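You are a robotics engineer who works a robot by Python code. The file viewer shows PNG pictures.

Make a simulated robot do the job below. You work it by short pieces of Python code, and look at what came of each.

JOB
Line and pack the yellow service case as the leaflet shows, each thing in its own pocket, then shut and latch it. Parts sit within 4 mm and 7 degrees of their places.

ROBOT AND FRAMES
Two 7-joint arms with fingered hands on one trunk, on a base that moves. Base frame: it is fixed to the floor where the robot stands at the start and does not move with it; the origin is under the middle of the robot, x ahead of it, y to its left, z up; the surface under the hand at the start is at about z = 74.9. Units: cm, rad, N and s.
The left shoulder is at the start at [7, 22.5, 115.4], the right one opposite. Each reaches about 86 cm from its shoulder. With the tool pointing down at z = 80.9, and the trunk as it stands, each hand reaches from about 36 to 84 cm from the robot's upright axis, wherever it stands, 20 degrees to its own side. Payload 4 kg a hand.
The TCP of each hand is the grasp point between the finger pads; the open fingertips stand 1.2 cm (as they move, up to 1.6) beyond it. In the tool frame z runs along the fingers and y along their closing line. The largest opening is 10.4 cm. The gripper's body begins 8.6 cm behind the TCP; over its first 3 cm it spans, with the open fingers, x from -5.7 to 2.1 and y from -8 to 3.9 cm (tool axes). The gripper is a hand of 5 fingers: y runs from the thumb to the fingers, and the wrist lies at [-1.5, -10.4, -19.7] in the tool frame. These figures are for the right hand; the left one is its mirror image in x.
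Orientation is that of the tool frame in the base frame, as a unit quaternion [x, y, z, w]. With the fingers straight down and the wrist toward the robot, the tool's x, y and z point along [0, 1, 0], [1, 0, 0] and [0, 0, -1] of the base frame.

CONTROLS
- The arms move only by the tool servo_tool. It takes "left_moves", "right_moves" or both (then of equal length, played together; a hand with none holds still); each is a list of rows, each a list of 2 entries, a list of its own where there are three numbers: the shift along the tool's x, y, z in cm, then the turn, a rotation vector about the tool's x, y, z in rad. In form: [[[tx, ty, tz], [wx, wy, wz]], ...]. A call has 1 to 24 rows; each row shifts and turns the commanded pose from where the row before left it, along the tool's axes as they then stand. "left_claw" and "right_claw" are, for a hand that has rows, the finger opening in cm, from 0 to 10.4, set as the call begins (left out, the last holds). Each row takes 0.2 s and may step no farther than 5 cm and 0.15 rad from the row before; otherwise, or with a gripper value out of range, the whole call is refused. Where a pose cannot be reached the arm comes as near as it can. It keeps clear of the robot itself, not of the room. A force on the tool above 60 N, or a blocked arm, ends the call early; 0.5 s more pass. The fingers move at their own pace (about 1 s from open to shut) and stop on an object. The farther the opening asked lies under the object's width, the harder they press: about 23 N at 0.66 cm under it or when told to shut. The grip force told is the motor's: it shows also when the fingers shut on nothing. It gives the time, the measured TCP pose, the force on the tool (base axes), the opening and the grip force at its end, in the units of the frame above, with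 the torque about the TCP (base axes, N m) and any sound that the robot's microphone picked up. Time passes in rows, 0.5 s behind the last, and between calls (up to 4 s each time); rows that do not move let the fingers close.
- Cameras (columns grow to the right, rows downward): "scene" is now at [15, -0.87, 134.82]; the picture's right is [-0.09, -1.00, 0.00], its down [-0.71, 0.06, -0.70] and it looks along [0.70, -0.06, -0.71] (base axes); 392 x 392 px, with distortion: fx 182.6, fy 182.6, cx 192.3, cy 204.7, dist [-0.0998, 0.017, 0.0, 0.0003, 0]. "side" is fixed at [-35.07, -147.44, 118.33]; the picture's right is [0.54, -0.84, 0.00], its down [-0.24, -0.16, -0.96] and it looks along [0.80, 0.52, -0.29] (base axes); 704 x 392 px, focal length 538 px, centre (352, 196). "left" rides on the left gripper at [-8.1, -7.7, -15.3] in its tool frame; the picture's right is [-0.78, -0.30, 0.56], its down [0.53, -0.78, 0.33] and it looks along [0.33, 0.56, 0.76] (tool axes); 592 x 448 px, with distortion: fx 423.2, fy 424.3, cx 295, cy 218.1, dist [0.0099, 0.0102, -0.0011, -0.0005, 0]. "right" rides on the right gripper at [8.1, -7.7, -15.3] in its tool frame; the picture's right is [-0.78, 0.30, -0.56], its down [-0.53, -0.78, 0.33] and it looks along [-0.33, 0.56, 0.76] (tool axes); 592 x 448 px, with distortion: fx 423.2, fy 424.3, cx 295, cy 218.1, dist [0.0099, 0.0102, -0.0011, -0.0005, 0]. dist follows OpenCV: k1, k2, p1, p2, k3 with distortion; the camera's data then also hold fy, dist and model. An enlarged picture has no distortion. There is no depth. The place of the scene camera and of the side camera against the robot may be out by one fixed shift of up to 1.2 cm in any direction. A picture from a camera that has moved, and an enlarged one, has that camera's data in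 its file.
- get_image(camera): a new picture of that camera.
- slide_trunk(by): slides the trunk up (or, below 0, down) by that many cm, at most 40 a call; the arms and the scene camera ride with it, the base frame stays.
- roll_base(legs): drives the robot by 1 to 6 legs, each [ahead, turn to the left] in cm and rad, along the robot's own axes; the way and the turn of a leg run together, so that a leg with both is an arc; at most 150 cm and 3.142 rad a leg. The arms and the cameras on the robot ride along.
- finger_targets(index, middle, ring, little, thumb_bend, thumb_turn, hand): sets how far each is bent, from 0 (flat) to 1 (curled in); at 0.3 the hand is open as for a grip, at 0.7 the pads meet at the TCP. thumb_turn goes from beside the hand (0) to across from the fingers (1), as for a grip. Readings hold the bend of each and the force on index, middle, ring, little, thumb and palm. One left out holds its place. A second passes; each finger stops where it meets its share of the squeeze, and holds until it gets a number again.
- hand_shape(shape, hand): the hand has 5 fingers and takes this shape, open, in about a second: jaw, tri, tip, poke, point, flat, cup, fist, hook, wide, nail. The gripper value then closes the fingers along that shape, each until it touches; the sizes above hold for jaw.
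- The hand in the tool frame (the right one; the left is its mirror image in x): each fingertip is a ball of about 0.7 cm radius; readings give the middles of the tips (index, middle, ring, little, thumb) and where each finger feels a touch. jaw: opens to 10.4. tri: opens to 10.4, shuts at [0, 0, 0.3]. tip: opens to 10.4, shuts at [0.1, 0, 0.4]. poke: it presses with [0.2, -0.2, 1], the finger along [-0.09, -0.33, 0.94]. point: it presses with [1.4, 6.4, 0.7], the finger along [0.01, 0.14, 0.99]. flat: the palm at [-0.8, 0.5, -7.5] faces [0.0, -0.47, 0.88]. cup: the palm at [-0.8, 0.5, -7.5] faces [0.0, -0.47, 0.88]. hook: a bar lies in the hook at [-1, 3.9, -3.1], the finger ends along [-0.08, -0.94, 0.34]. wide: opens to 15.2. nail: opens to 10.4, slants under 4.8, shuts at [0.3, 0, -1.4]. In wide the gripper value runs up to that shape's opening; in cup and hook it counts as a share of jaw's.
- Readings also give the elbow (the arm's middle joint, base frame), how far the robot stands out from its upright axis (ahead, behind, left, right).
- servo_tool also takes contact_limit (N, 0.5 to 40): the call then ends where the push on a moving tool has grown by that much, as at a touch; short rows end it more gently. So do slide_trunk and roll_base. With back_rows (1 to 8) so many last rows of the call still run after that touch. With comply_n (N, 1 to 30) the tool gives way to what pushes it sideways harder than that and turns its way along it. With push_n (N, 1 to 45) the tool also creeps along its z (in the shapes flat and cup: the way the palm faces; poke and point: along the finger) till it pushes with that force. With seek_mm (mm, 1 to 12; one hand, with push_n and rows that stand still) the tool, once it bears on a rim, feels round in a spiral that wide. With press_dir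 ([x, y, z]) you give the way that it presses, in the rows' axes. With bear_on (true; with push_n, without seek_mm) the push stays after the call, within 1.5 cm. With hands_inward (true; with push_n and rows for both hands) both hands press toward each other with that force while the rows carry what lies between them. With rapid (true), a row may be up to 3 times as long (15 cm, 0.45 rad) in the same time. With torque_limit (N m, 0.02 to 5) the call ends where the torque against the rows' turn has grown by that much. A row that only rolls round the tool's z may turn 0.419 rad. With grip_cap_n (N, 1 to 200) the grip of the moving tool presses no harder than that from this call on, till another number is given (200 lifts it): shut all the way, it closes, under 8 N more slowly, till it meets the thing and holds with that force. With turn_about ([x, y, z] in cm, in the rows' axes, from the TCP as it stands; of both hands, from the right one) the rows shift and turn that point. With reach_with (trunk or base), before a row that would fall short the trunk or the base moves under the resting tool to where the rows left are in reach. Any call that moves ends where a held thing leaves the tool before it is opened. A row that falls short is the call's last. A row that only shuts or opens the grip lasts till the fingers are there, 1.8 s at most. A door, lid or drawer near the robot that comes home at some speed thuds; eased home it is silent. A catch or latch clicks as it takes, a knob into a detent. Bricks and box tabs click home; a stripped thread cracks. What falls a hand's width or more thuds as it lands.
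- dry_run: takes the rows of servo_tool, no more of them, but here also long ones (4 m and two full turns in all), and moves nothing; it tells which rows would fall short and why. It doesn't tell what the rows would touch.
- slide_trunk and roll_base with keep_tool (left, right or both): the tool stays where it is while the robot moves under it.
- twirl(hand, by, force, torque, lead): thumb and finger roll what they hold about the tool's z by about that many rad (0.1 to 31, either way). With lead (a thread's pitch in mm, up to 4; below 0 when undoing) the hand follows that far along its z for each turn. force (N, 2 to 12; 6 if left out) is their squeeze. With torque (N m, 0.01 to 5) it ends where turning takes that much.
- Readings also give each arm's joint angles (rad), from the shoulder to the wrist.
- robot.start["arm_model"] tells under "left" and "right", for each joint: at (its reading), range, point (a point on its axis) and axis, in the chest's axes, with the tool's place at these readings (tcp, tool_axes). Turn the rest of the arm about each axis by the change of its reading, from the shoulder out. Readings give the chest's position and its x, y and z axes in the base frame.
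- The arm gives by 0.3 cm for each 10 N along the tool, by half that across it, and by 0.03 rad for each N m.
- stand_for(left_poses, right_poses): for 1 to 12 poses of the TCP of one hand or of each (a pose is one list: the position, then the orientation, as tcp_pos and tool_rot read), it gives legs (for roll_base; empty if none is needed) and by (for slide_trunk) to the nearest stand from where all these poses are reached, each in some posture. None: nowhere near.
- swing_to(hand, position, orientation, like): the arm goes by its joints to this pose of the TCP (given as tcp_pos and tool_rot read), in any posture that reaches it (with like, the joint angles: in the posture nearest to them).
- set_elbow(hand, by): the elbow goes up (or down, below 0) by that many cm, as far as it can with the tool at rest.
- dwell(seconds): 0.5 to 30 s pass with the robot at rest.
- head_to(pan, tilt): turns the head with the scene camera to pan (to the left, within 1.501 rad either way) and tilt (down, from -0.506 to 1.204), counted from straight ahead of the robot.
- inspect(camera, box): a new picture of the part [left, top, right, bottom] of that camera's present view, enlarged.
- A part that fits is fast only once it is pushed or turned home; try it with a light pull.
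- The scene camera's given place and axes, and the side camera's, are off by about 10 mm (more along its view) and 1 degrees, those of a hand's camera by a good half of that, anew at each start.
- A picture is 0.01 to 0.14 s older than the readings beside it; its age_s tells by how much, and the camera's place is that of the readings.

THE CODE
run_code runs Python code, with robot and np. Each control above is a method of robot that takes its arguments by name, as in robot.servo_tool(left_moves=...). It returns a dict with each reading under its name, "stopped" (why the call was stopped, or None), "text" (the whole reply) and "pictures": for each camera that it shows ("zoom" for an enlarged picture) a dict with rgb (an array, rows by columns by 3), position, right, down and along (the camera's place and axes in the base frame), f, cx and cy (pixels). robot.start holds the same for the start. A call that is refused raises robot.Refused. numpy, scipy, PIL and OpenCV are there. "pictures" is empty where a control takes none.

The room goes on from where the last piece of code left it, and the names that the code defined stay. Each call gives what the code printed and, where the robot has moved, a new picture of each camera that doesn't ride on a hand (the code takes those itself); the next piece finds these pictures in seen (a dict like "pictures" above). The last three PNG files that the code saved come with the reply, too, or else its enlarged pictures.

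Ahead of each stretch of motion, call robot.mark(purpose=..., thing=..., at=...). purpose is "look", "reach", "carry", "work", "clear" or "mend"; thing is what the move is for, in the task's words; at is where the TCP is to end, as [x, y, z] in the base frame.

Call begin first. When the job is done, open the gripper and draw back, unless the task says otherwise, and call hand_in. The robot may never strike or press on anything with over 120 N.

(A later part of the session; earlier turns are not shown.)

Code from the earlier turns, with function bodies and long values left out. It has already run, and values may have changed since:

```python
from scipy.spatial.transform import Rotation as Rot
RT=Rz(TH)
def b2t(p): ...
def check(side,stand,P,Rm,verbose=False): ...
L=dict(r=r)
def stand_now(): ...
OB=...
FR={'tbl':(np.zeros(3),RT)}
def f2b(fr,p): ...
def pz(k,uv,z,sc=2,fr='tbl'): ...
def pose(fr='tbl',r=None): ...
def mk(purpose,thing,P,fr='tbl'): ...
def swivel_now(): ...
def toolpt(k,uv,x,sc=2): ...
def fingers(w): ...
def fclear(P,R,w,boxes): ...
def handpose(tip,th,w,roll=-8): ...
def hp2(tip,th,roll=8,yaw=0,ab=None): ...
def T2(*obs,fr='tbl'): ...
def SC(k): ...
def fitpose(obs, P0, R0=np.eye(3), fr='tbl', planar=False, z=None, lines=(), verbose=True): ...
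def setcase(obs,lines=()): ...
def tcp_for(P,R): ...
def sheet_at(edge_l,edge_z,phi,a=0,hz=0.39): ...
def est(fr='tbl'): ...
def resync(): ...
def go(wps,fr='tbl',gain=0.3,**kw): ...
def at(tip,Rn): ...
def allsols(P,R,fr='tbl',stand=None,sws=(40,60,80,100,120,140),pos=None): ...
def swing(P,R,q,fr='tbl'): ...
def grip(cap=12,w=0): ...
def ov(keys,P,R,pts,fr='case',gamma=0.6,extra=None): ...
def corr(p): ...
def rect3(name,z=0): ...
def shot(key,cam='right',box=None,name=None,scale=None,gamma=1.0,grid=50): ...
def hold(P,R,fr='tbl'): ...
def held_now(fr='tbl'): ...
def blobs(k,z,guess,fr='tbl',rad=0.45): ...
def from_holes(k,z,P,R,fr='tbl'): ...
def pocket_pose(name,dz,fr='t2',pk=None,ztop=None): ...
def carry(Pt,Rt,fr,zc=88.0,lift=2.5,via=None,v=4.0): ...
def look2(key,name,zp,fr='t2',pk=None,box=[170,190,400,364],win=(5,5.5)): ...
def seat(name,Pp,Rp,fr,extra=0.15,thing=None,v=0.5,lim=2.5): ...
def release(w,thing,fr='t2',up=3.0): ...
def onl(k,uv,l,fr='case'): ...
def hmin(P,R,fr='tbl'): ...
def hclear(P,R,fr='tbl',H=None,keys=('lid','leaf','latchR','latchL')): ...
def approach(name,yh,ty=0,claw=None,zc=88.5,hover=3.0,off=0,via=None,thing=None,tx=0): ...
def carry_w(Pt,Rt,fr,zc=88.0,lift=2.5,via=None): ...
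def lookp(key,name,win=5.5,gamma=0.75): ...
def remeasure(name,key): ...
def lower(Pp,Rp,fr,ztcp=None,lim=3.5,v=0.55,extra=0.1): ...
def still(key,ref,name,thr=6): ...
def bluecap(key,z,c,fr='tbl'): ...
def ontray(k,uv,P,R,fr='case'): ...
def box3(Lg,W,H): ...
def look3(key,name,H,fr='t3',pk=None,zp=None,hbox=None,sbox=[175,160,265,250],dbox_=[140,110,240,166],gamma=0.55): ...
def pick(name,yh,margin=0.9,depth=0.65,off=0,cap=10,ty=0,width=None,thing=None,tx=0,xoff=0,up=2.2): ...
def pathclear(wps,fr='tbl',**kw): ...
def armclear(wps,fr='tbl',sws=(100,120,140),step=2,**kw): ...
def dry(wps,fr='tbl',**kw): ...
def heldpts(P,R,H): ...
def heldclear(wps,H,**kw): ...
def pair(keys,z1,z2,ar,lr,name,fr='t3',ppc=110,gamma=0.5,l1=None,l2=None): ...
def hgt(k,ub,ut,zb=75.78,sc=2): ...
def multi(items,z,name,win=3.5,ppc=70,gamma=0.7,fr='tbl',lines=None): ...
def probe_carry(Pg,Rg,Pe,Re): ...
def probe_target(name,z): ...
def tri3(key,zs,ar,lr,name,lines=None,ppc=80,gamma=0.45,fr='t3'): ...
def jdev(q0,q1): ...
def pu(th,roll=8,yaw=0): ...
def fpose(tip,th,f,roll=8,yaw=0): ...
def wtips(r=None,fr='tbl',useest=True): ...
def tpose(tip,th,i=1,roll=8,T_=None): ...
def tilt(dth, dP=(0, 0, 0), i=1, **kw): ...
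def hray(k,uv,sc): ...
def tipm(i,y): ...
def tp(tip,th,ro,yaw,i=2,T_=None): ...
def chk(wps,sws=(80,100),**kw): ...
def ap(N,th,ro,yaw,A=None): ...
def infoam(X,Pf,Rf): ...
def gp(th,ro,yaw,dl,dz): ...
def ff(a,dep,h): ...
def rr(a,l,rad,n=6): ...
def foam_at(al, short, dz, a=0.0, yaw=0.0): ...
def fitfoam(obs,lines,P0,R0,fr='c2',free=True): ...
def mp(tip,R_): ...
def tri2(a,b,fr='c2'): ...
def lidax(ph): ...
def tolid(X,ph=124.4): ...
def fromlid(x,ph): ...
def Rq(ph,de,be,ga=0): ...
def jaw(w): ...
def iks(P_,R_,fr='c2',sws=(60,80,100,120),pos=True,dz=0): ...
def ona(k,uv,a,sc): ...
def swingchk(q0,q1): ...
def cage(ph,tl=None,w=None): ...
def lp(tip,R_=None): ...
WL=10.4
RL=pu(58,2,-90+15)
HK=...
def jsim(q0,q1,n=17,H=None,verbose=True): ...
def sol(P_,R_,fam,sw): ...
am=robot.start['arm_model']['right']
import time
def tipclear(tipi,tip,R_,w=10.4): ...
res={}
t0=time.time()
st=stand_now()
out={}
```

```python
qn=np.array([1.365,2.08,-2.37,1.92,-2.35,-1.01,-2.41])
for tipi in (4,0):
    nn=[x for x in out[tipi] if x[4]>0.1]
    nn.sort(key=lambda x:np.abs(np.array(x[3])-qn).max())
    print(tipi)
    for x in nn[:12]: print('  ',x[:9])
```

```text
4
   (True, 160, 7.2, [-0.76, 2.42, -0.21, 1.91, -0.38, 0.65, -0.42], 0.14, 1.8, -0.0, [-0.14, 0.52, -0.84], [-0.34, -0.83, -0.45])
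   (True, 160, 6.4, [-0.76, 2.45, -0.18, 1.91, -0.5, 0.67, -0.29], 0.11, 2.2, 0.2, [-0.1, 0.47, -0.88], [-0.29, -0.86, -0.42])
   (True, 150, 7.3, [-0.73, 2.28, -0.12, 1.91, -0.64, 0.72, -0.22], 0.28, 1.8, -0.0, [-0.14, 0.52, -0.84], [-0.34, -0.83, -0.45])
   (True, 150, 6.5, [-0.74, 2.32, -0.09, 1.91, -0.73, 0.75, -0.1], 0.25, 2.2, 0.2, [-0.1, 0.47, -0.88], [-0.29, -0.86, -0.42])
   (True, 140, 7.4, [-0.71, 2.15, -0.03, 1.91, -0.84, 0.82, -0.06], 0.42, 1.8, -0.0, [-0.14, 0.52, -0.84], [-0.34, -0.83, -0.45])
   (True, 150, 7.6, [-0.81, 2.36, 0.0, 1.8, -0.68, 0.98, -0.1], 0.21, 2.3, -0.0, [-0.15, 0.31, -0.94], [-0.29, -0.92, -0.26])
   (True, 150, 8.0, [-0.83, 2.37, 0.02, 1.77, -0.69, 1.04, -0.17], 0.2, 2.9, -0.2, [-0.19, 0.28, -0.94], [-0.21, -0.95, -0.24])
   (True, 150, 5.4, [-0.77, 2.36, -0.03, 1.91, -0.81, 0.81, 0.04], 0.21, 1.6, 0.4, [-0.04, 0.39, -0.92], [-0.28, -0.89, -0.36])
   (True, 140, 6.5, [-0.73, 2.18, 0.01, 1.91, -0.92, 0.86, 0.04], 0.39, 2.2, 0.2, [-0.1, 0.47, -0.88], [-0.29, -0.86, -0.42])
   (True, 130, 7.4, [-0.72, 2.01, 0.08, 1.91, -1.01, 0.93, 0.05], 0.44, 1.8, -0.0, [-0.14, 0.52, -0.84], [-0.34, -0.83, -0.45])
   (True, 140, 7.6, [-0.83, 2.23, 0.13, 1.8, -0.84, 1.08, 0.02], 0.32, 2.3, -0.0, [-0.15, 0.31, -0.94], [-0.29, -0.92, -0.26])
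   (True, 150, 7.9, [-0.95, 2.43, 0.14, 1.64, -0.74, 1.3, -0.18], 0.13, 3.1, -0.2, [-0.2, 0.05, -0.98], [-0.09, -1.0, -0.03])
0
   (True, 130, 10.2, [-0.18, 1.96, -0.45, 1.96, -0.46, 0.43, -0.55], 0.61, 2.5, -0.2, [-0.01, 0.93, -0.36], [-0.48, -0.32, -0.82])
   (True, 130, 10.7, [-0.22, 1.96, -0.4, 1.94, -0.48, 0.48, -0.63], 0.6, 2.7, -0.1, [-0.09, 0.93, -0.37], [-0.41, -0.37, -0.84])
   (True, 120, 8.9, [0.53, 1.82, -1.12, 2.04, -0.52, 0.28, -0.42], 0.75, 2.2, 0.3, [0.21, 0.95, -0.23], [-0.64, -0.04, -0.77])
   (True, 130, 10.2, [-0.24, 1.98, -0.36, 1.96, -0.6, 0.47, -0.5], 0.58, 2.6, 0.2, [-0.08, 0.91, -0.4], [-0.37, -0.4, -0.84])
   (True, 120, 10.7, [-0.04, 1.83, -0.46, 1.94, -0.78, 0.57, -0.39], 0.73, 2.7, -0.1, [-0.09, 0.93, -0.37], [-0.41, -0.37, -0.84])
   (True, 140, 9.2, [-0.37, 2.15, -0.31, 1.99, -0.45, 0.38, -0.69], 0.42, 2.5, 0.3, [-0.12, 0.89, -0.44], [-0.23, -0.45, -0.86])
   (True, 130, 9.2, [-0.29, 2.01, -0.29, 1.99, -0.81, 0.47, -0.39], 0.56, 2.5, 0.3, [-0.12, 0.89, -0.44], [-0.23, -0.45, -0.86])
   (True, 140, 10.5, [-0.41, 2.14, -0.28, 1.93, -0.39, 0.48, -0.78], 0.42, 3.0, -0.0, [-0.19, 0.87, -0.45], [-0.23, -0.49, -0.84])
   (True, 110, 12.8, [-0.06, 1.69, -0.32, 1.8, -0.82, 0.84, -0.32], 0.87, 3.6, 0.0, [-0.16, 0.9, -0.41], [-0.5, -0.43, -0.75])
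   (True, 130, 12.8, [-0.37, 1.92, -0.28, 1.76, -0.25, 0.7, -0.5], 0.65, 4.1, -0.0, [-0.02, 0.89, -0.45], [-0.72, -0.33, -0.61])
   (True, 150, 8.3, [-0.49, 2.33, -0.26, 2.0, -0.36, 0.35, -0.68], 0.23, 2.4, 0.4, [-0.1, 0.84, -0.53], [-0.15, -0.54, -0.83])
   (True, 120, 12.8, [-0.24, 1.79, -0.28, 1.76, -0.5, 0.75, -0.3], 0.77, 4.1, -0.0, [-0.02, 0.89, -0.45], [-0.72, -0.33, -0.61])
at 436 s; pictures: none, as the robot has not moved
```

```python
Pn,Rn=est('c2'); print(np.round(Pn,2))
keys=('leaf','fin','case','latchR','latchL','table')
for off in [(0,0,0),(0,-2,0),(0,-4,0),(0,-6,0),(0,-8,0),(1,-10,2),(2,-11,4),(3,-12,6)]:
    h=hclear(Pn+off,Rn,'c2',H=HK,keys=keys); print(off,{k:(float(v.min()),int(v.argmin())) for k,v in h.items()})
st=stand_now()
def solq(P_,R_,qref):
    d,rs=check('right',st,b2t(f2b('c2',P_)),RT.T@FR['c2'][1]@R_)
    rs=sorted(rs,key=lambda x:np.abs(x[2]-qref).sum()); return rs[0]
for off in [(2,-11,5),(3,-12,6),(5,-13,8)]:
    s0,c0,q0,mg0=solq(Pn+off,Rn,qn); print(off,s0,c0,np.round(q0,2),round(mg0,2))
    for tip in [(-10,-18,92),(-12,-16,92),(-12,-14,93),(-14,-12,93),(-14.6,-9,92)]:
        for sw in (100,110,120):
            P_,R_=lp(tip); q=sol(P_,R_,True,sw)
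            if q is not None: print('    ',tip,sw,np.round(q,2).tolist(),[float(x) for x in jdev(q0,q)])
```

```text
[-12.82  -7.11  86.55]
(0, 0, 0) {'leaf': (11.9, 6), 'fin': (11.8, 0), 'case': (0.1, 5), 'latchR': (1.6, 3), 'latchL': (10.8, 0), 'table': (6.2, 3)}
(0, -2, 0) {'leaf': (12.1, 6), 'fin': (12.8, 0), 'case': (2.0, 4), 'latchR': (2.5, 3), 'latchL': (12.7, 0), 'table': (6.2, 3)}
(0, -4, 0) {'leaf': (12.2, 0), 'fin': (14.0, 0), 'case': (2.3, 2), 'latchR': (3.4, 2), 'latchL': (14.6, 0), 'table': (6.2, 3)}
(0, -6, 0) {'leaf': (12.5, 0), 'fin': (15.3, 0), 'case': (2.3, 2), 'latchR': (3.4, 2), 'latchL': (16.5, 0), 'table': (6.2, 3)}
(0, -8, 0) {'leaf': (13.0, 0), 'fin': (16.8, 0), 'case': (2.3, 2), 'latchR': (3.7, 0), 'latchL': (18.5, 0), 'table': (6.2, 3)}
(1, -10, 2) {'leaf': (13.8, 0), 'fin': (19.2, 0), 'case': (4.3, 2), 'latchR': (6.4, 0), 'latchL': (21.0, 0), 'table': (8.2, 3)}
(2, -11, 4) {'leaf': (14.2, 0), 'fin': (21.0, 0), 'case': (6.3, 2), 'latchR': (8.8, 0), 'latchL': (22.6, 0), 'table': (10.2, 3)}
(3, -12, 6) {'leaf': (14.8, 0), 'fin': (22.7, 0), 'case': (7.4, 3), 'latchR': (11.2, 0), 'latchL': (24.4, 0), 'table': (12.2, 3)}
(2, -11, 5) 150 15.3 [ 1.04  2.23 -2.22  1.81 -2.41 -1.34 -2.25] 0.34
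     (-10, -18, 92) 100 [1.12, 2.11, -1.14, 2.12, -1.3, 1.55, 1.03] [15.2, 91.1, 91.4, -1.6, 36.0]
     (-10, -18, 92) 110 [0.87, 2.18, -1.03, 2.12, -1.22, 1.4, 0.98] [14.6, 91.4, 91.8, -0.6, 35.0]
     (-10, -18, 92) 120 [0.67, 2.26, -0.95, 2.12, -1.12, 1.26, 0.92] [14.2, 91.6, 92.2, 0.5, 35.0]
     (-12, -16, 92) 100 [1.08, 2.07, -1.08, 2.18, -1.29, 1.54, 1.13] [15.6, 91.3, 90.0, -1.4, 36.0]
     (-12, -16, 92) 110 [0.83, 2.15, -0.95, 2.18, -1.21, 1.39, 1.08] [15.2, 91.6, 90.6, -0.2, 36.0]
     (-12, -16, 92) 120 [0.62, 2.24, -0.88, 2.18, -1.12, 1.25, 1.02] [15.0, 91.6, 91.1, 0.9, 35.0]
     (-12, -14, 93) 100 [0.98, 2.02, -0.96, 2.15, -1.26, 1.56, 1.17] [15.6, 91.3, 90.5, -0.7, 38.0]
     (-12, -14, 93) 110 [0.74, 2.11, -0.84, 2.15, -1.18, 1.41, 1.12] [15.3, 91.6, 91.2, 0.6, 37.0]
     (-12, -14, 93) 120 [0.55, 2.22, -0.77, 2.15, -1.09, 1.26, 1.05] [15.2, 91.6, 91.8, 1.9, 37.0]
     (-14, -12, 93) 100 [0.91, 1.97, -0.87, 2.19, -1.25, 1.55, 1.27] [16.1, 91.5, 89.2, -0.4, 39.0]
     (-14, -12, 93) 110 [0.66, 2.08, -0.73, 2.19, -1.17, 1.4, 1.22] [16.0, 91.6, 90.0, 1.1, 39.0]
     (-14, -12, 93) 120 [0.48, 2.2, -0.67, 2.19, -1.09, 1.25, 1.15] [16.1, 91.6, 90.8, 2.3, 39.0]
     (-14.6, -9, 92) 100 [0.74, 1.88, -0.72, 2.17, -1.28, 1.53, 1.35] [15.6, 91.5, 88.7, -0.7, 41.0]
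     (-14.6, -9, 92) 110 [0.5, 2.0, -0.58, 2.17, -1.2, 1.38, 1.3] [15.7, 91.6, 89.6, 0.7, 41.0]
     (-14.6, -9, 92) 120 [0.33, 2.13, -0.52, 2.17, -1.11, 1.23, 1.24] [16.1, 91.6, 90.6, 1.4, 41.0]
(3, -12, 6) 150 16.3 [ 1.02  2.24 -2.19  1.77 -2.41 -1.38 -2.21] 0.32
     (-10, -18, 92) 100 [1.12, 2.11, -1.14, 2.12, -1.3, 1.55, 1.03] [15.6, 92.2, 92.3, -1.1, 37.0]
     (-10, -18, 92) 110 [0.87, 2.18, -1.03, 2.12, -1.22, 1.4, 0.98] [15.2, 92.5, 92.7, 0.0, 36.0]
     (-10, -18, 92) 120 [0.67, 2.26, -0.95, 2.12, -1.12, 1.26, 0.92] [14.9, 92.6, 93.1, 1.0, 36.0]
     (-12, -16, 92) 100 [1.08, 2.07, -1.08, 2.18, -1.29, 1.54, 1.13] [16.1, 92.3, 91.0, -0.8, 38.0]
     (-12, -16, 92) 110 [0.83, 2.15, -0.95, 2.18, -1.21, 1.39, 1.08] [15.8, 92.6, 91.5, 0.3, 37.0]
     (-12, -16, 92) 120 [0.62, 2.24, -0.88, 2.18, -1.12, 1.25, 1.02] [15.7, 92.6, 92.0, 1.4, 37.0]
     (-12, -14, 93) 100 [0.98, 2.02, -0.96, 2.15, -1.26, 1.56, 1.17] [16.1, 92.4, 91.4, -0.1, 39.0]
     (-12, -14, 93) 110 [0.74, 2.11, -0.84, 2.15, -1.18, 1.41, 1.12] [16.0, 92.6, 92.1, 1.2, 39.0]
     (-12, -14, 93) 120 [0.55, 2.22, -0.77, 2.15, -1.09, 1.26, 1.05] [16.0, 92.6, 92.7, 2.4, 38.0]
     (-14, -12, 93) 100 [0.91, 1.97, -0.87, 2.19, -1.25, 1.55, 1.27] [16.7, 92.5, 90.2, 0.3, 41.0]
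     (-14, -12, 93) 110 [0.66, 2.08, -0.73, 2.19, -1.17, 1.4, 1.22] [16.7, 92.6, 90.9, 1.6, 40.0]
     (-14, -12, 93) 120 [0.48, 2.2, -0.67, 2.19, -1.09, 1.25, 1.15] [16.8, 92.6, 91.6, 2.4, 40.0]
     (-14.6, -9, 92) 100 [0.74, 1.88, -0.72, 2.17, -1.28, 1.53, 1.35] [16.3, 92.5, 89.7, -0.2, 42.0]
     (-14.6, -9, 92) 110 [0.5, 2.0, -0.58, 2.17, -1.2, 1.38, 1.3] [16.5, 92.6, 90.5, 1.1, 42.0]
     (-14.6, -9, 92) 120 [0.33, 2.13, -0.52, 2.17, -1.11, 1.23, 1.24] [16.9, 92.6, 91.4, 1.4, 42.0]
(5, -13, 8) 150 18.3 [ 0.97  2.25 -2.12  1.71 -2.4  -1.42 -2.14] 0.32
     (-10, -18, 92) 100 [1.12, 2.11, -1.14, 2.12, -1.3, 1.55, 1.03] [16.4, 92.8, 93.7, -0.2, 38.0]
     (-10, -18, 92) 110 [0.87, 2.18, -1.03, 2.12, -1.22, 1.4, 0.98] [16.2, 93.5, 94.1, 0.8, 38.0]
     (-10, -18, 92) 120 [0.67, 2.26, -0.95, 2.12, -1.12, 1.26, 0.92] [16.2, 94.2, 94.4, 1.7, 37.0]
     (-12, -16, 92) 100 [1.08, 2.07, -1.08, 2.18, -1.29, 1.54, 1.13] [17.0, 92.8, 92.4, -0.0, 39.0]
     (-12, -16, 92) 110 [0.83, 2.15, -0.95, 2.18, -1.21, 1.39, 1.08] [16.9, 93.6, 92.8, 1.1, 39.0]
     (-12, -16, 92) 120 [0.62, 2.24, -0.88, 2.18, -1.12, 1.25, 1.02] [17.0, 94.3, 93.3, 2.0, 38.0]
     (-12, -14, 93) 100 [0.98, 2.02, -0.96, 2.15, -1.26, 1.56, 1.17] [17.1, 93.7, 92.8, 0.8, 41.0]
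     (-12, -14, 93) 110 [0.74, 2.11, -0.84, 2.15, -1.18, 1.41, 1.12] [17.1, 94.5, 93.4, 2.0, 40.0]
     (-12, -14, 93) 120 [0.55, 2.22, -0.77, 2.15, -1.09, 1.26, 1.05] [17.3, 94.6, 93.9, 3.0, 40.0]
     (-14, -12, 93) 100 [0.91, 1.97, -0.87, 2.19, -1.25, 1.55, 1.27] [17.7, 93.8, 91.7, 1.1, 43.0]
     (-14, -12, 93) 110 [0.66, 2.08, -0.73, 2.19, -1.17, 1.4, 1.22] [17.8, 94.6, 92.3, 2.2, 42.0]
     (-14, -12, 93) 120 [0.48, 2.2, -0.67, 2.19, -1.09, 1.25, 1.15] [18.2, 94.6, 92.9, 2.4, 42.0]
     (-14.6, -9, 92) 100 [0.74, 1.88, -0.72, 2.17, -1.28, 1.53, 1.35] [17.4, 92.9, 91.2, 0.4, 44.0]
     (-14.6, -9, 92) 110 [0.5, 2.0, -0.58, 2.17, -1.2, 1.38, 1.3] [17.7, 93.9, 91.9, 1.4, 44.0]
     (-14.6, -9, 92) 120 [0.33, 2.13, -0.52, 2.17, -1.11, 1.23, 1.24] [18.3, 94.5, 92.6, 1.4, 44.0]
at 436 s; pictures: none, as the robot has not moved
```

```python
Pn,Rn=est('c2')
wps=[(Pn+(0,-6,0.3),None),(Pn+(3,-12,7),None)]
if dry(wps,'c2',v=2.5):
    mk('clear','lid of the yellow service case',wps[-1][0],'c2')
    r=go(wps,'c2',claw=10.4,v=2.5,contact_limit=None) if False else go(wps,'c2',claw=10.4,v=2.5)
    print(pose('c2')[0],swivel_now())
```

```text
8 every row is in reach

t 438.1 stop None | tcp [ 75.26 -10.42  93.53] tbl [74.45 15.17 93.53] F [-1.0, 0.4, 1.1] T [-0.03, 0.02, 0.0] w 9.82 gf 0.1
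   q [1.056, 2.288, -2.173, 1.784, -2.456, -1.351, -2.157] elb [ 59.35 -11.37 121.56] chest [24.41, 10.65, 112.56] ff [0.1, 0.0, 0.1, 0.0, 0.0, 0.1] clear {'case': (25.4, 7.4), 'lid': (25.4, 7.4)}
   rows 8 c2 [ -9.75 -19.3   93.53] err [ 0.07 -0.19 -0.02] rot err [ 0.03  0.15 -0.36]
[ -9.75 -19.3   93.53] (146.55928347707604, 43.3276535299098)
at 438 s; pictures: scene, side
```

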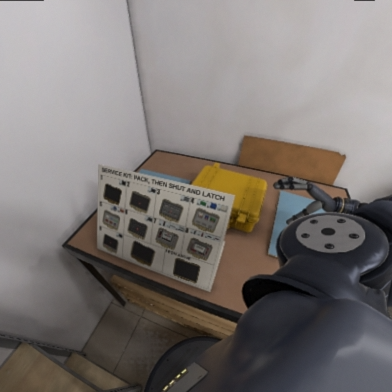

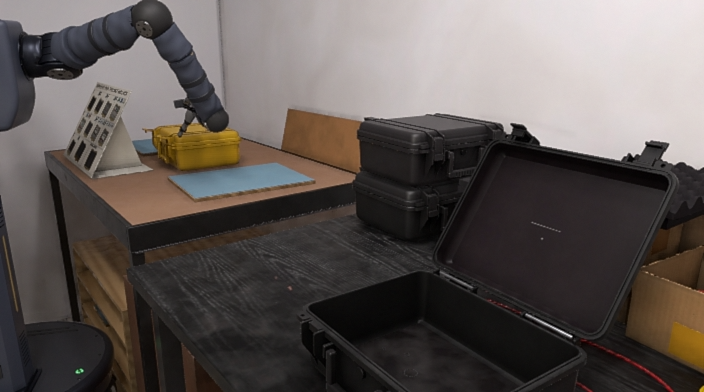

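```python
shot('s_b','side',[135,110,255,177],name='s_b.png')
shot('h_b','right',None,name='h_b.png')
q0=np.array([1.056,2.288,-2.173,1.784,-2.456,-1.351,-2.157])
for tip in [(-12,-14,93),(-13,-12,94),(-14,-12,93),(-14,-11,95),(-14.6,-9,94)]:
    for sw in (100,110,120):
        P_,R_=lp(tip); q=sol(P_,R_,True,sw)
        if q is not None:
            o=jsim(q0,q,n=33,verbose=False)
            print('    ',tip,sw,np.round(q,2).tolist(),[float(x) for x in jdev(q0,q)],{k:min(x[2][k] for x in o) for k in o[0][2]},round(min(x[3] for x in o),1))
```

```text
(-12, -14, 93) 100 [0.99, 2.02, -0.97, 2.15, -1.26, 1.55, 1.17] [16.2, 93.5, 91.9, 0.9, 40.0] {'leaf': 4.9, 'fin': 13.7, 'latchR': 4.1, 'case': 0.8, 'table': 12.1} 17.0
     (-12, -14, 93) 110 [0.74, 2.11, -0.84, 2.15, -1.18, 1.41, 1.12] [16.1, 93.6, 92.4, 2.0, 39.0] {'leaf': 4.9, 'fin': 13.7, 'latchR': 4.5, 'case': 2.0, 'table': 13.2} 17.2
     (-12, -14, 93) 120 [0.55, 2.22, -0.77, 2.15, -1.09, 1.26, 1.05] [16.2, 93.6, 92.9, 3.1, 39.0] {'leaf': 4.9, 'fin': 13.7, 'latchR': 4.8, 'case': 3.1, 'table': 13.2} 17.2
     (-13, -12, 94) 100 [0.88, 1.98, -0.83, 2.15, -1.23, 1.56, 1.24] [16.7, 93.6, 91.7, 1.9, 42.0] {'leaf': 3.3, 'fin': 11.7, 'latchR': 4.9, 'case': 1.8, 'table': 13.1} 16.7
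     (-13, -12, 94) 110 [0.65, 2.09, -0.71, 2.15, -1.15, 1.42, 1.18] [16.8, 93.6, 92.3, 3.1, 41.0] {'leaf': 3.3, 'fin': 11.7, 'latchR': 5.3, 'case': 3.1, 'table': 13.2} 17.2
     (-13, -12, 94) 120 [0.47, 2.2, -0.65, 2.15, -1.06, 1.27, 1.11] [17.0, 93.6, 93.0, 3.3, 41.0] {'leaf': 3.3, 'fin': 11.7, 'latchR': 5.6, 'case': 4.1, 'table': 13.2} 17.2
     (-14, -12, 93) 100 [0.91, 1.97, -0.87, 2.19, -1.25, 1.54, 1.27] [16.8, 93.6, 90.6, 1.2, 41.0] {'leaf': 2.4, 'fin': 10.9, 'latchR': 3.6, 'case': 1.2, 'table': 12.5} 15.5
     (-14, -12, 93) 110 [0.66, 2.08, -0.74, 2.19, -1.18, 1.39, 1.22] [16.8, 93.6, 91.2, 2.4, 41.0] {'leaf': 2.4, 'fin': 10.9, 'latchR': 4.1, 'case': 2.3, 'table': 13.2} 16.1
     (-14, -12, 93) 120 [0.48, 2.19, -0.67, 2.19, -1.09, 1.25, 1.15] [17.1, 93.6, 91.9, 2.4, 41.0] {'leaf': 2.4, 'fin': 10.9, 'latchR': 4.4, 'case': 3.3, 'table': 13.2} 16.4
     (-14, -11, 95) 100 [0.81, 1.97, -0.72, 2.17, -1.2, 1.57, 1.29] [17.5, 93.6, 91.6, 1.7, 43.0] {'leaf': 1.7, 'fin': 10.7, 'latchR': 5.4, 'case': 2.8, 'table': 13.2} 16.7
     (-14, -11, 95) 110 [0.59, 2.09, -0.62, 2.17, -1.12, 1.43, 1.22] [17.5, 93.6, 92.2, 1.7, 43.0] {'leaf': 1.7, 'fin': 10.7, 'latchR': 6.0, 'case': 4.1, 'table': 13.2} 17.2
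     (-14, -11, 95) 120 [0.44, 2.21, -0.58, 2.17, -1.03, 1.29, 1.15] [17.8, 93.6, 92.9, 1.7, 43.0] {'leaf': 1.7, 'fin': 10.7, 'latchR': 6.4, 'case': 5.1, 'table': 13.2} 17.2
     (-14.6, -9, 94) 100 [0.7, 1.91, -0.63, 2.16, -1.23, 1.55, 1.35] [17.2, 93.6, 91.0, 1.7, 44.0] {'leaf': 1.7, 'fin': 8.5, 'latchR': 4.7, 'case': 2.3, 'table': 13.2} 15.5
     (-14.6, -9, 94) 110 [0.49, 2.03, -0.53, 2.16, -1.15, 1.41, 1.29] [17.4, 93.6, 91.7, 1.7, 44.0] {'leaf': 1.7, 'fin': 8.5, 'latchR': 5.1, 'case': 3.4, 'table': 13.2} 16.2
     (-14.6, -9, 94) 120 [0.34, 2.16, -0.49, 2.16, -1.06, 1.27, 1.21] [17.9, 93.6, 92.5, 1.7, 44.0] {'leaf': 1.7, 'fin': 8.5, 'latchR': 5.4, 'case': 4.4, 'table': 13.2} 16.8
at 438 s; pictures: s_b.png, h_b.png
```

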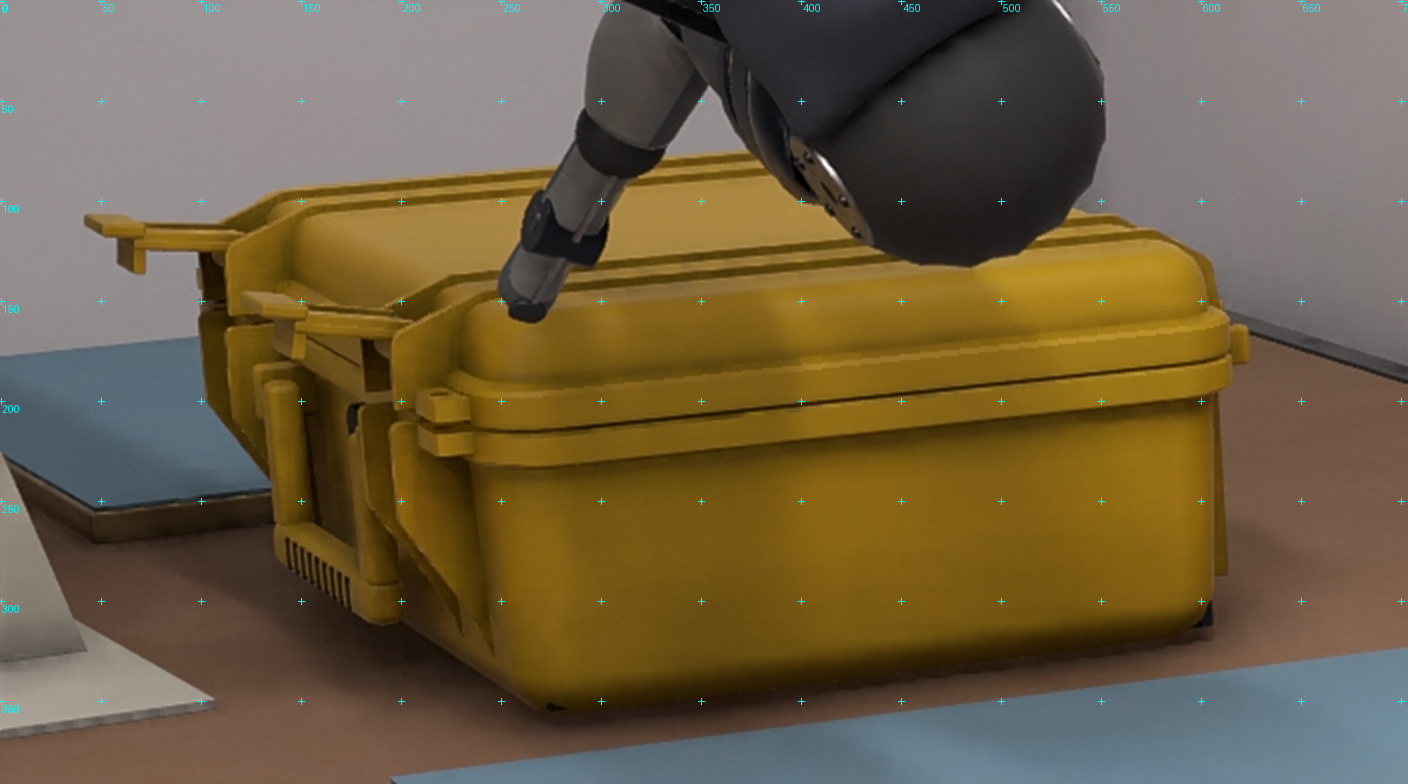

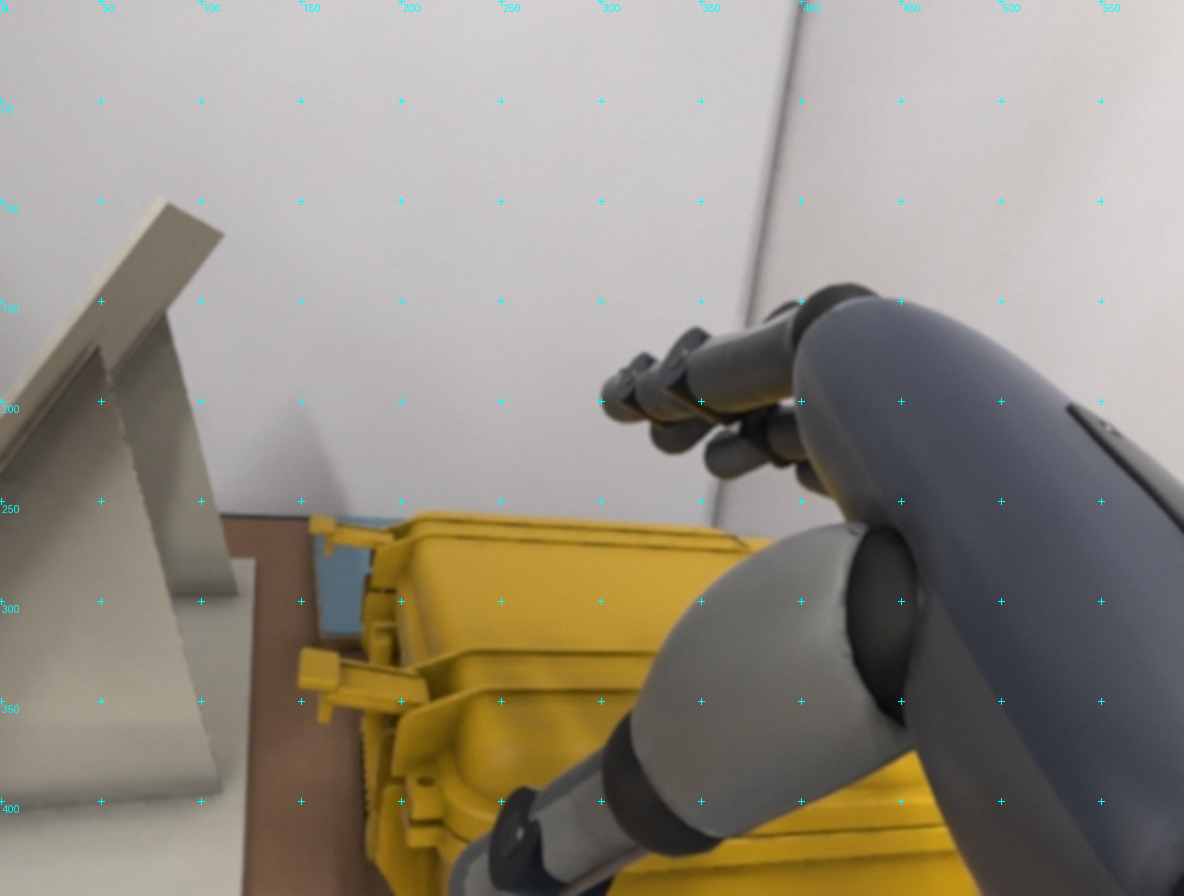

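```python
P_,R_=lp((-11.7,-14,94)); q=sol(P_,R_,True,120)
o=jsim(q0,q,n=33,verbose=False); print(np.round(q,2),jdev(q0,q),{k:min(x[2][k] for x in o) for k in o[0][2]})
mk('reach','right latch of the yellow service case',P_,'c2')
r=swing(P_,R_,q,'c2'); print(pose('c2'),swivel_now())
```

```text
[ 0.54  2.23 -0.75  2.14 -1.07  1.28  1.03] (16.4, 93.6, 93.5, 3.9, 40) {'leaf': 5.2, 'fin': 14.0, 'latchR': 5.8, 'case': 3.9, 'table': 13.2}
t 442.4 stop None | tcp [80.35 -4.74 97.54] tbl [77.36 22.22 97.54] F [0.4, -0.3, 0.5] T [0.02, -0.04, 0.03] w 9.82 gf 0.3
   q [0.534, 2.243, -0.75, 2.14, -1.059, 1.271, 1.026] elb [ 63.74  -2.91 129.82] chest [24.5, 10.83, 112.55] ff [0.0, 0.0, 0.0, 0.0, 0.0, 0.0] clear {'leaf': (18.7, 6.0), 'case': (30.0, 8.6), 'latchR': (29.9, 9.1), 'lid': (30.0, 8.6)}
(array([ -7.27, -12.08,  97.54]), array([[ 0.24, -0.82,  0.52],
       [-0.97, -0.22,  0.11],
       [ 0.03, -0.53, -0.85]])) (120.86789437174784, 34.28296791352084)
at 442 s; pictures: scene, side
```

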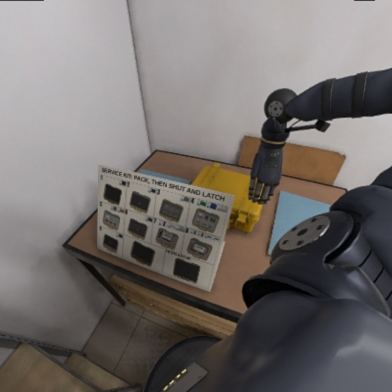

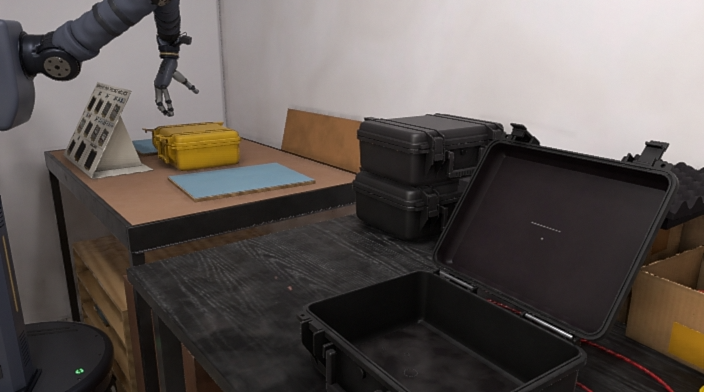

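```python
shot('s_c','side',[120,60,240,180],name='s_c.png')
shot('h_c','right',None,name='h_c.png')
print(np.round(wtips(fr='c2'),2))
```

```text
[[-11.68 -13.96  94.19]
 [-12.14 -12.28  94.04]
 [-12.76 -10.73  94.23]
 [-13.94  -9.44  96.02]
 [ -2.32 -10.83 100.47]]
at 442 s; pictures: s_c.png, h_c.png
```

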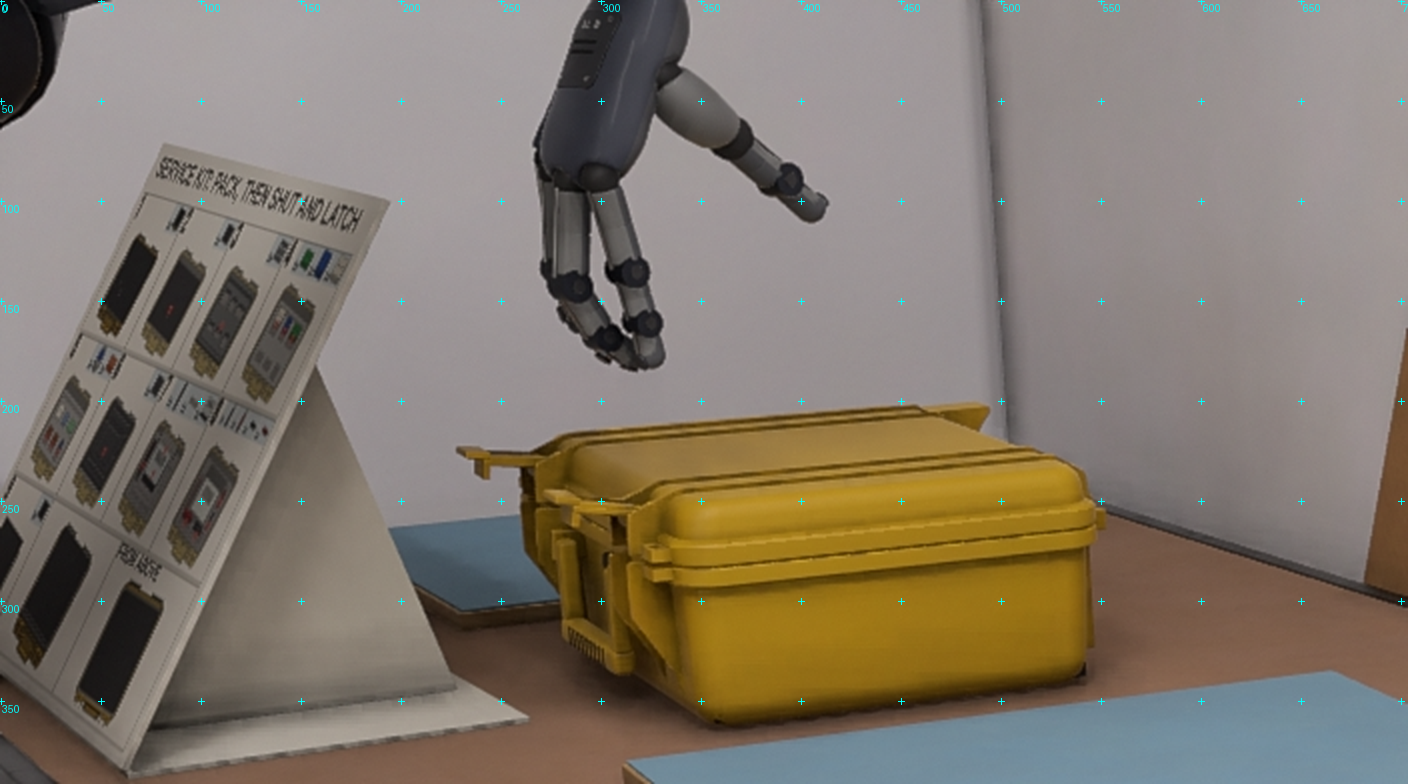

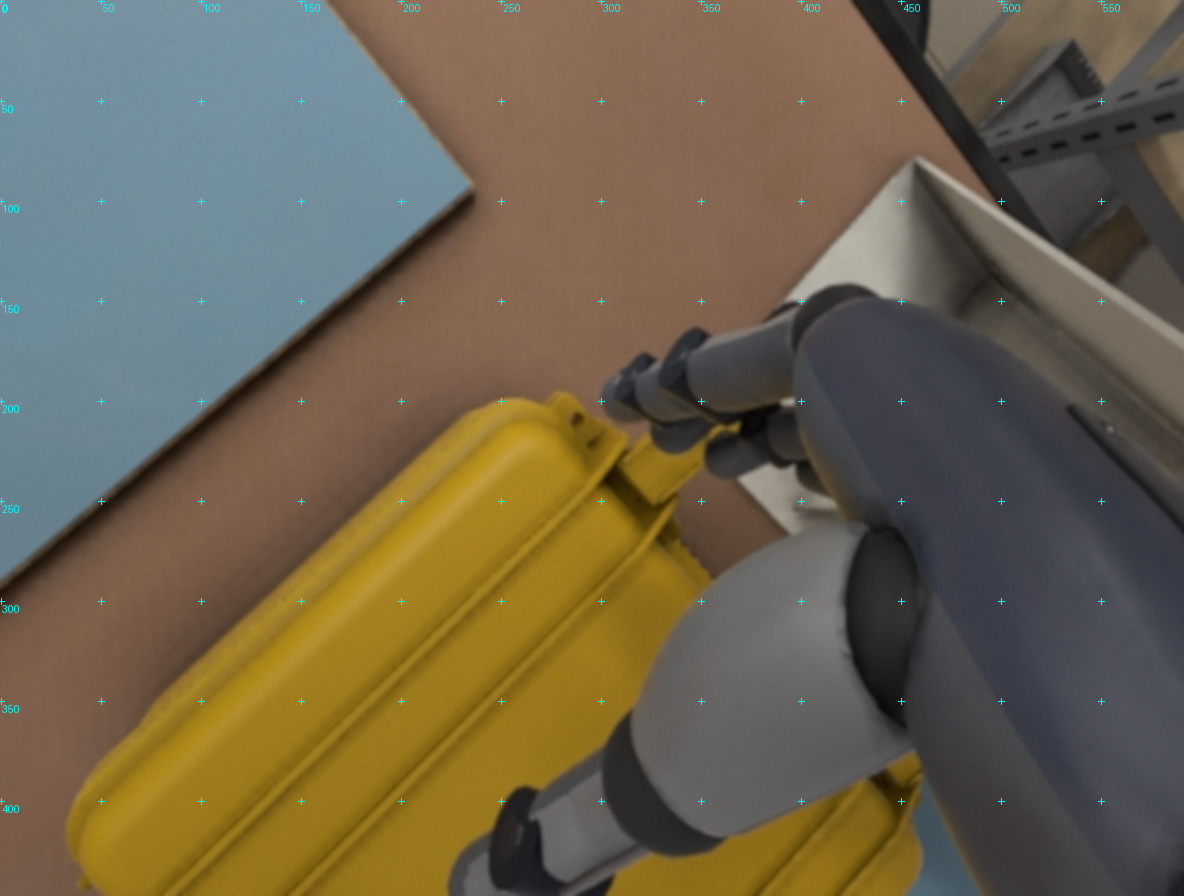

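```python
for uv,z in [((618,466),86.0),((655,504),86.0),((625,435),85.6),((672,503),85.6),((540,510),86.35),((610,580),86.35),((200,850),86.35),((300,885),86.35)]:
    print(uv,np.round(pz('h_c',uv,z,2,'c2'),2))
def arc(l_,lams,r=3.2,off=1.75,h=(-11.6,85.45)):
    out=[]
    for la in lams:
        s,c=np.sin(np.radians(la)),np.cos(np.radians(la)); out.append((h[0]-r*s-off*c,l_,h[1]-r*c+off*s))
    return out
print(np.round(arc(-8.85,[90,75,60,45,30,15,5,0]),2))
tipoff=np.array(L['r']['right_fingertips'][0]); print(tipoff, jaw(10.4)[0])
def lq(tip,R_=None):
    R_=RL if R_ is None else R_; return np.array(tip,float)-R_@tipoff,R_
wps=[lq((-14.8,-8.9,89.0))]+[lq(t) for t in arc(-8.9,[90,75,60,45,30,15])]
dry(wps,'c2',v=1.0)
for P_,R_ in wps: print({k:(float(v.min()),int(v.argmin())) for k,v in hclear(P_,R_,'c2',H=HK,keys=('leaf','fin','case','table')).items()})
```

```text
(618, 466) [-11.39  -9.92  86.  ]
(655, 504) [-11.5   -7.83  86.  ]
(625, 435) [-12.41 -10.46  85.6 ]
(672, 503) [-12.08  -7.2   85.6 ]
(540, 510) [ -8.21 -10.89  86.35]
(610, 580) [-8.34 -7.09 86.35]
(200, 850) [  7.4  -10.57  86.35]
(300, 885) [ 6.38 -7.18 86.35]
[[-14.8   -8.85  87.2 ]
 [-15.14  -8.85  86.31]
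 [-15.25  -8.85  85.37]
 [-15.1   -8.85  84.42]
 [-14.72  -8.85  83.55]
 [-14.12  -8.85  82.81]
 [-13.62  -8.85  82.41]
 [-13.35  -8.85  82.25]]
[0.62 5.81 0.27] [0.61 5.95 0.37]
16 every row is in reach

{'leaf': (2.1, 10), 'fin': (7.3, 7), 'case': (3.4, 0), 'table': (12.9, 0)}
{'leaf': (2.1, 12), 'fin': (7.0, 7), 'case': (2.7, 0), 'table': (11.1, 0)}
{'leaf': (2.0, 12), 'fin': (6.7, 7), 'case': (2.9, 0), 'table': (10.2, 0)}
{'leaf': (2.3, 12), 'fin': (6.5, 7), 'case': (3.0, 0), 'table': (9.3, 0)}
{'leaf': (2.9, 12), 'fin': (6.5, 7), 'case': (2.9, 0), 'table': (8.4, 0)}
{'leaf': (3.0, 15), 'fin': (6.6, 7), 'case': (2.5, 0), 'table': (7.5, 0)}
{'leaf': (3.5, 15), 'fin': (6.8, 7), 'case': (1.8, 3), 'table': (6.7, 0)}
at 442 s; pictures: scene, side
```

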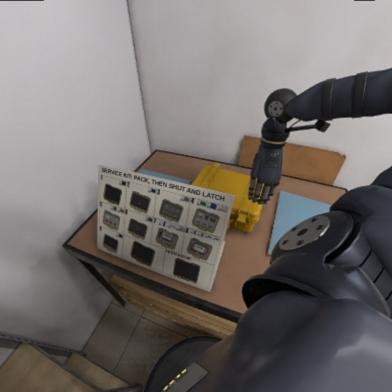

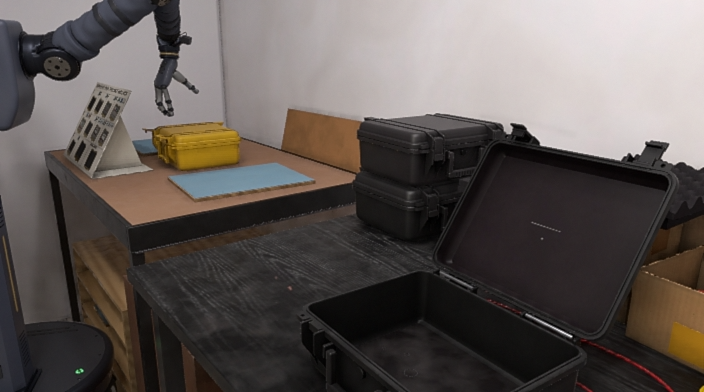

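```python
R66=pu(66,2,-75); R62=pu(62,2,-75)
wps=[lq((-14.6,-9.2,90.0),R66),lq((-14.85,-8.9,87.9),R66)]
for P_,R_ in wps: print({k:(float(v.min()),int(v.argmin())) for k,v in hclear(P_,R_,'c2',H=HK,keys=('leaf','fin','case','table')).items()})
if dry(wps,'c2',v=[2.2,1.2]):
    mk('reach','right latch of the yellow service case',wps[-1][0],'c2')
    r=go(wps,'c2',v=[2.2,1.2],grip_cap_n=200)
    print(np.round(wtips(fr='c2'),2))
    shot('s_d','side',[135,100,215,170],name='s_d.png')
    shot('h_d','right',[230,130,450,300],name='h_d.png')
```

```text
{'leaf': (2.9, 10), 'fin': (8.1, 7), 'case': (4.0, 0), 'table': (13.9, 0)}
{'leaf': (3.7, 10), 'fin': (7.4, 7), 'case': (2.9, 0), 'table': (11.8, 0)}
7 every row is in reach

t 444.0 stop None | tcp [79.83  1.22 90.54] tbl [74.89 27.67 90.54] F [-0.6, -0.3, 1.3] T [0.01, 0.0, -0.02] w 9.82 gf 0.1
   q [0.281, 1.97, -0.564, 2.073, -1.122, 1.279, 1.192] elb [ 70.77   1.87 124.34] chest [24.51, 10.83, 112.55] ff [0.0, 0.0, 0.0, 0.0, 0.0, 0.0] clear {'leaf': (13.0, 2.9), 'case': (23.1, 2.3), 'latchR': (23.3, 2.0), 'lid': (23.1, 2.3), 'fin': (20.7, 8.8)}
   rows 7 c2 [-10.07  -6.8   90.54] err [-0.08  0.15  0.05] rot err [-0.1  -0.08 -0.09]
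[[-14.88  -8.85  87.91]
 [-15.35  -7.17  87.76]
 [-15.94  -5.61  87.97]
 [-16.87  -4.25  89.86]
 [ -4.75  -5.53  92.74]]
at 444 s; pictures: scene, side, s_d.png, h_d.png
```

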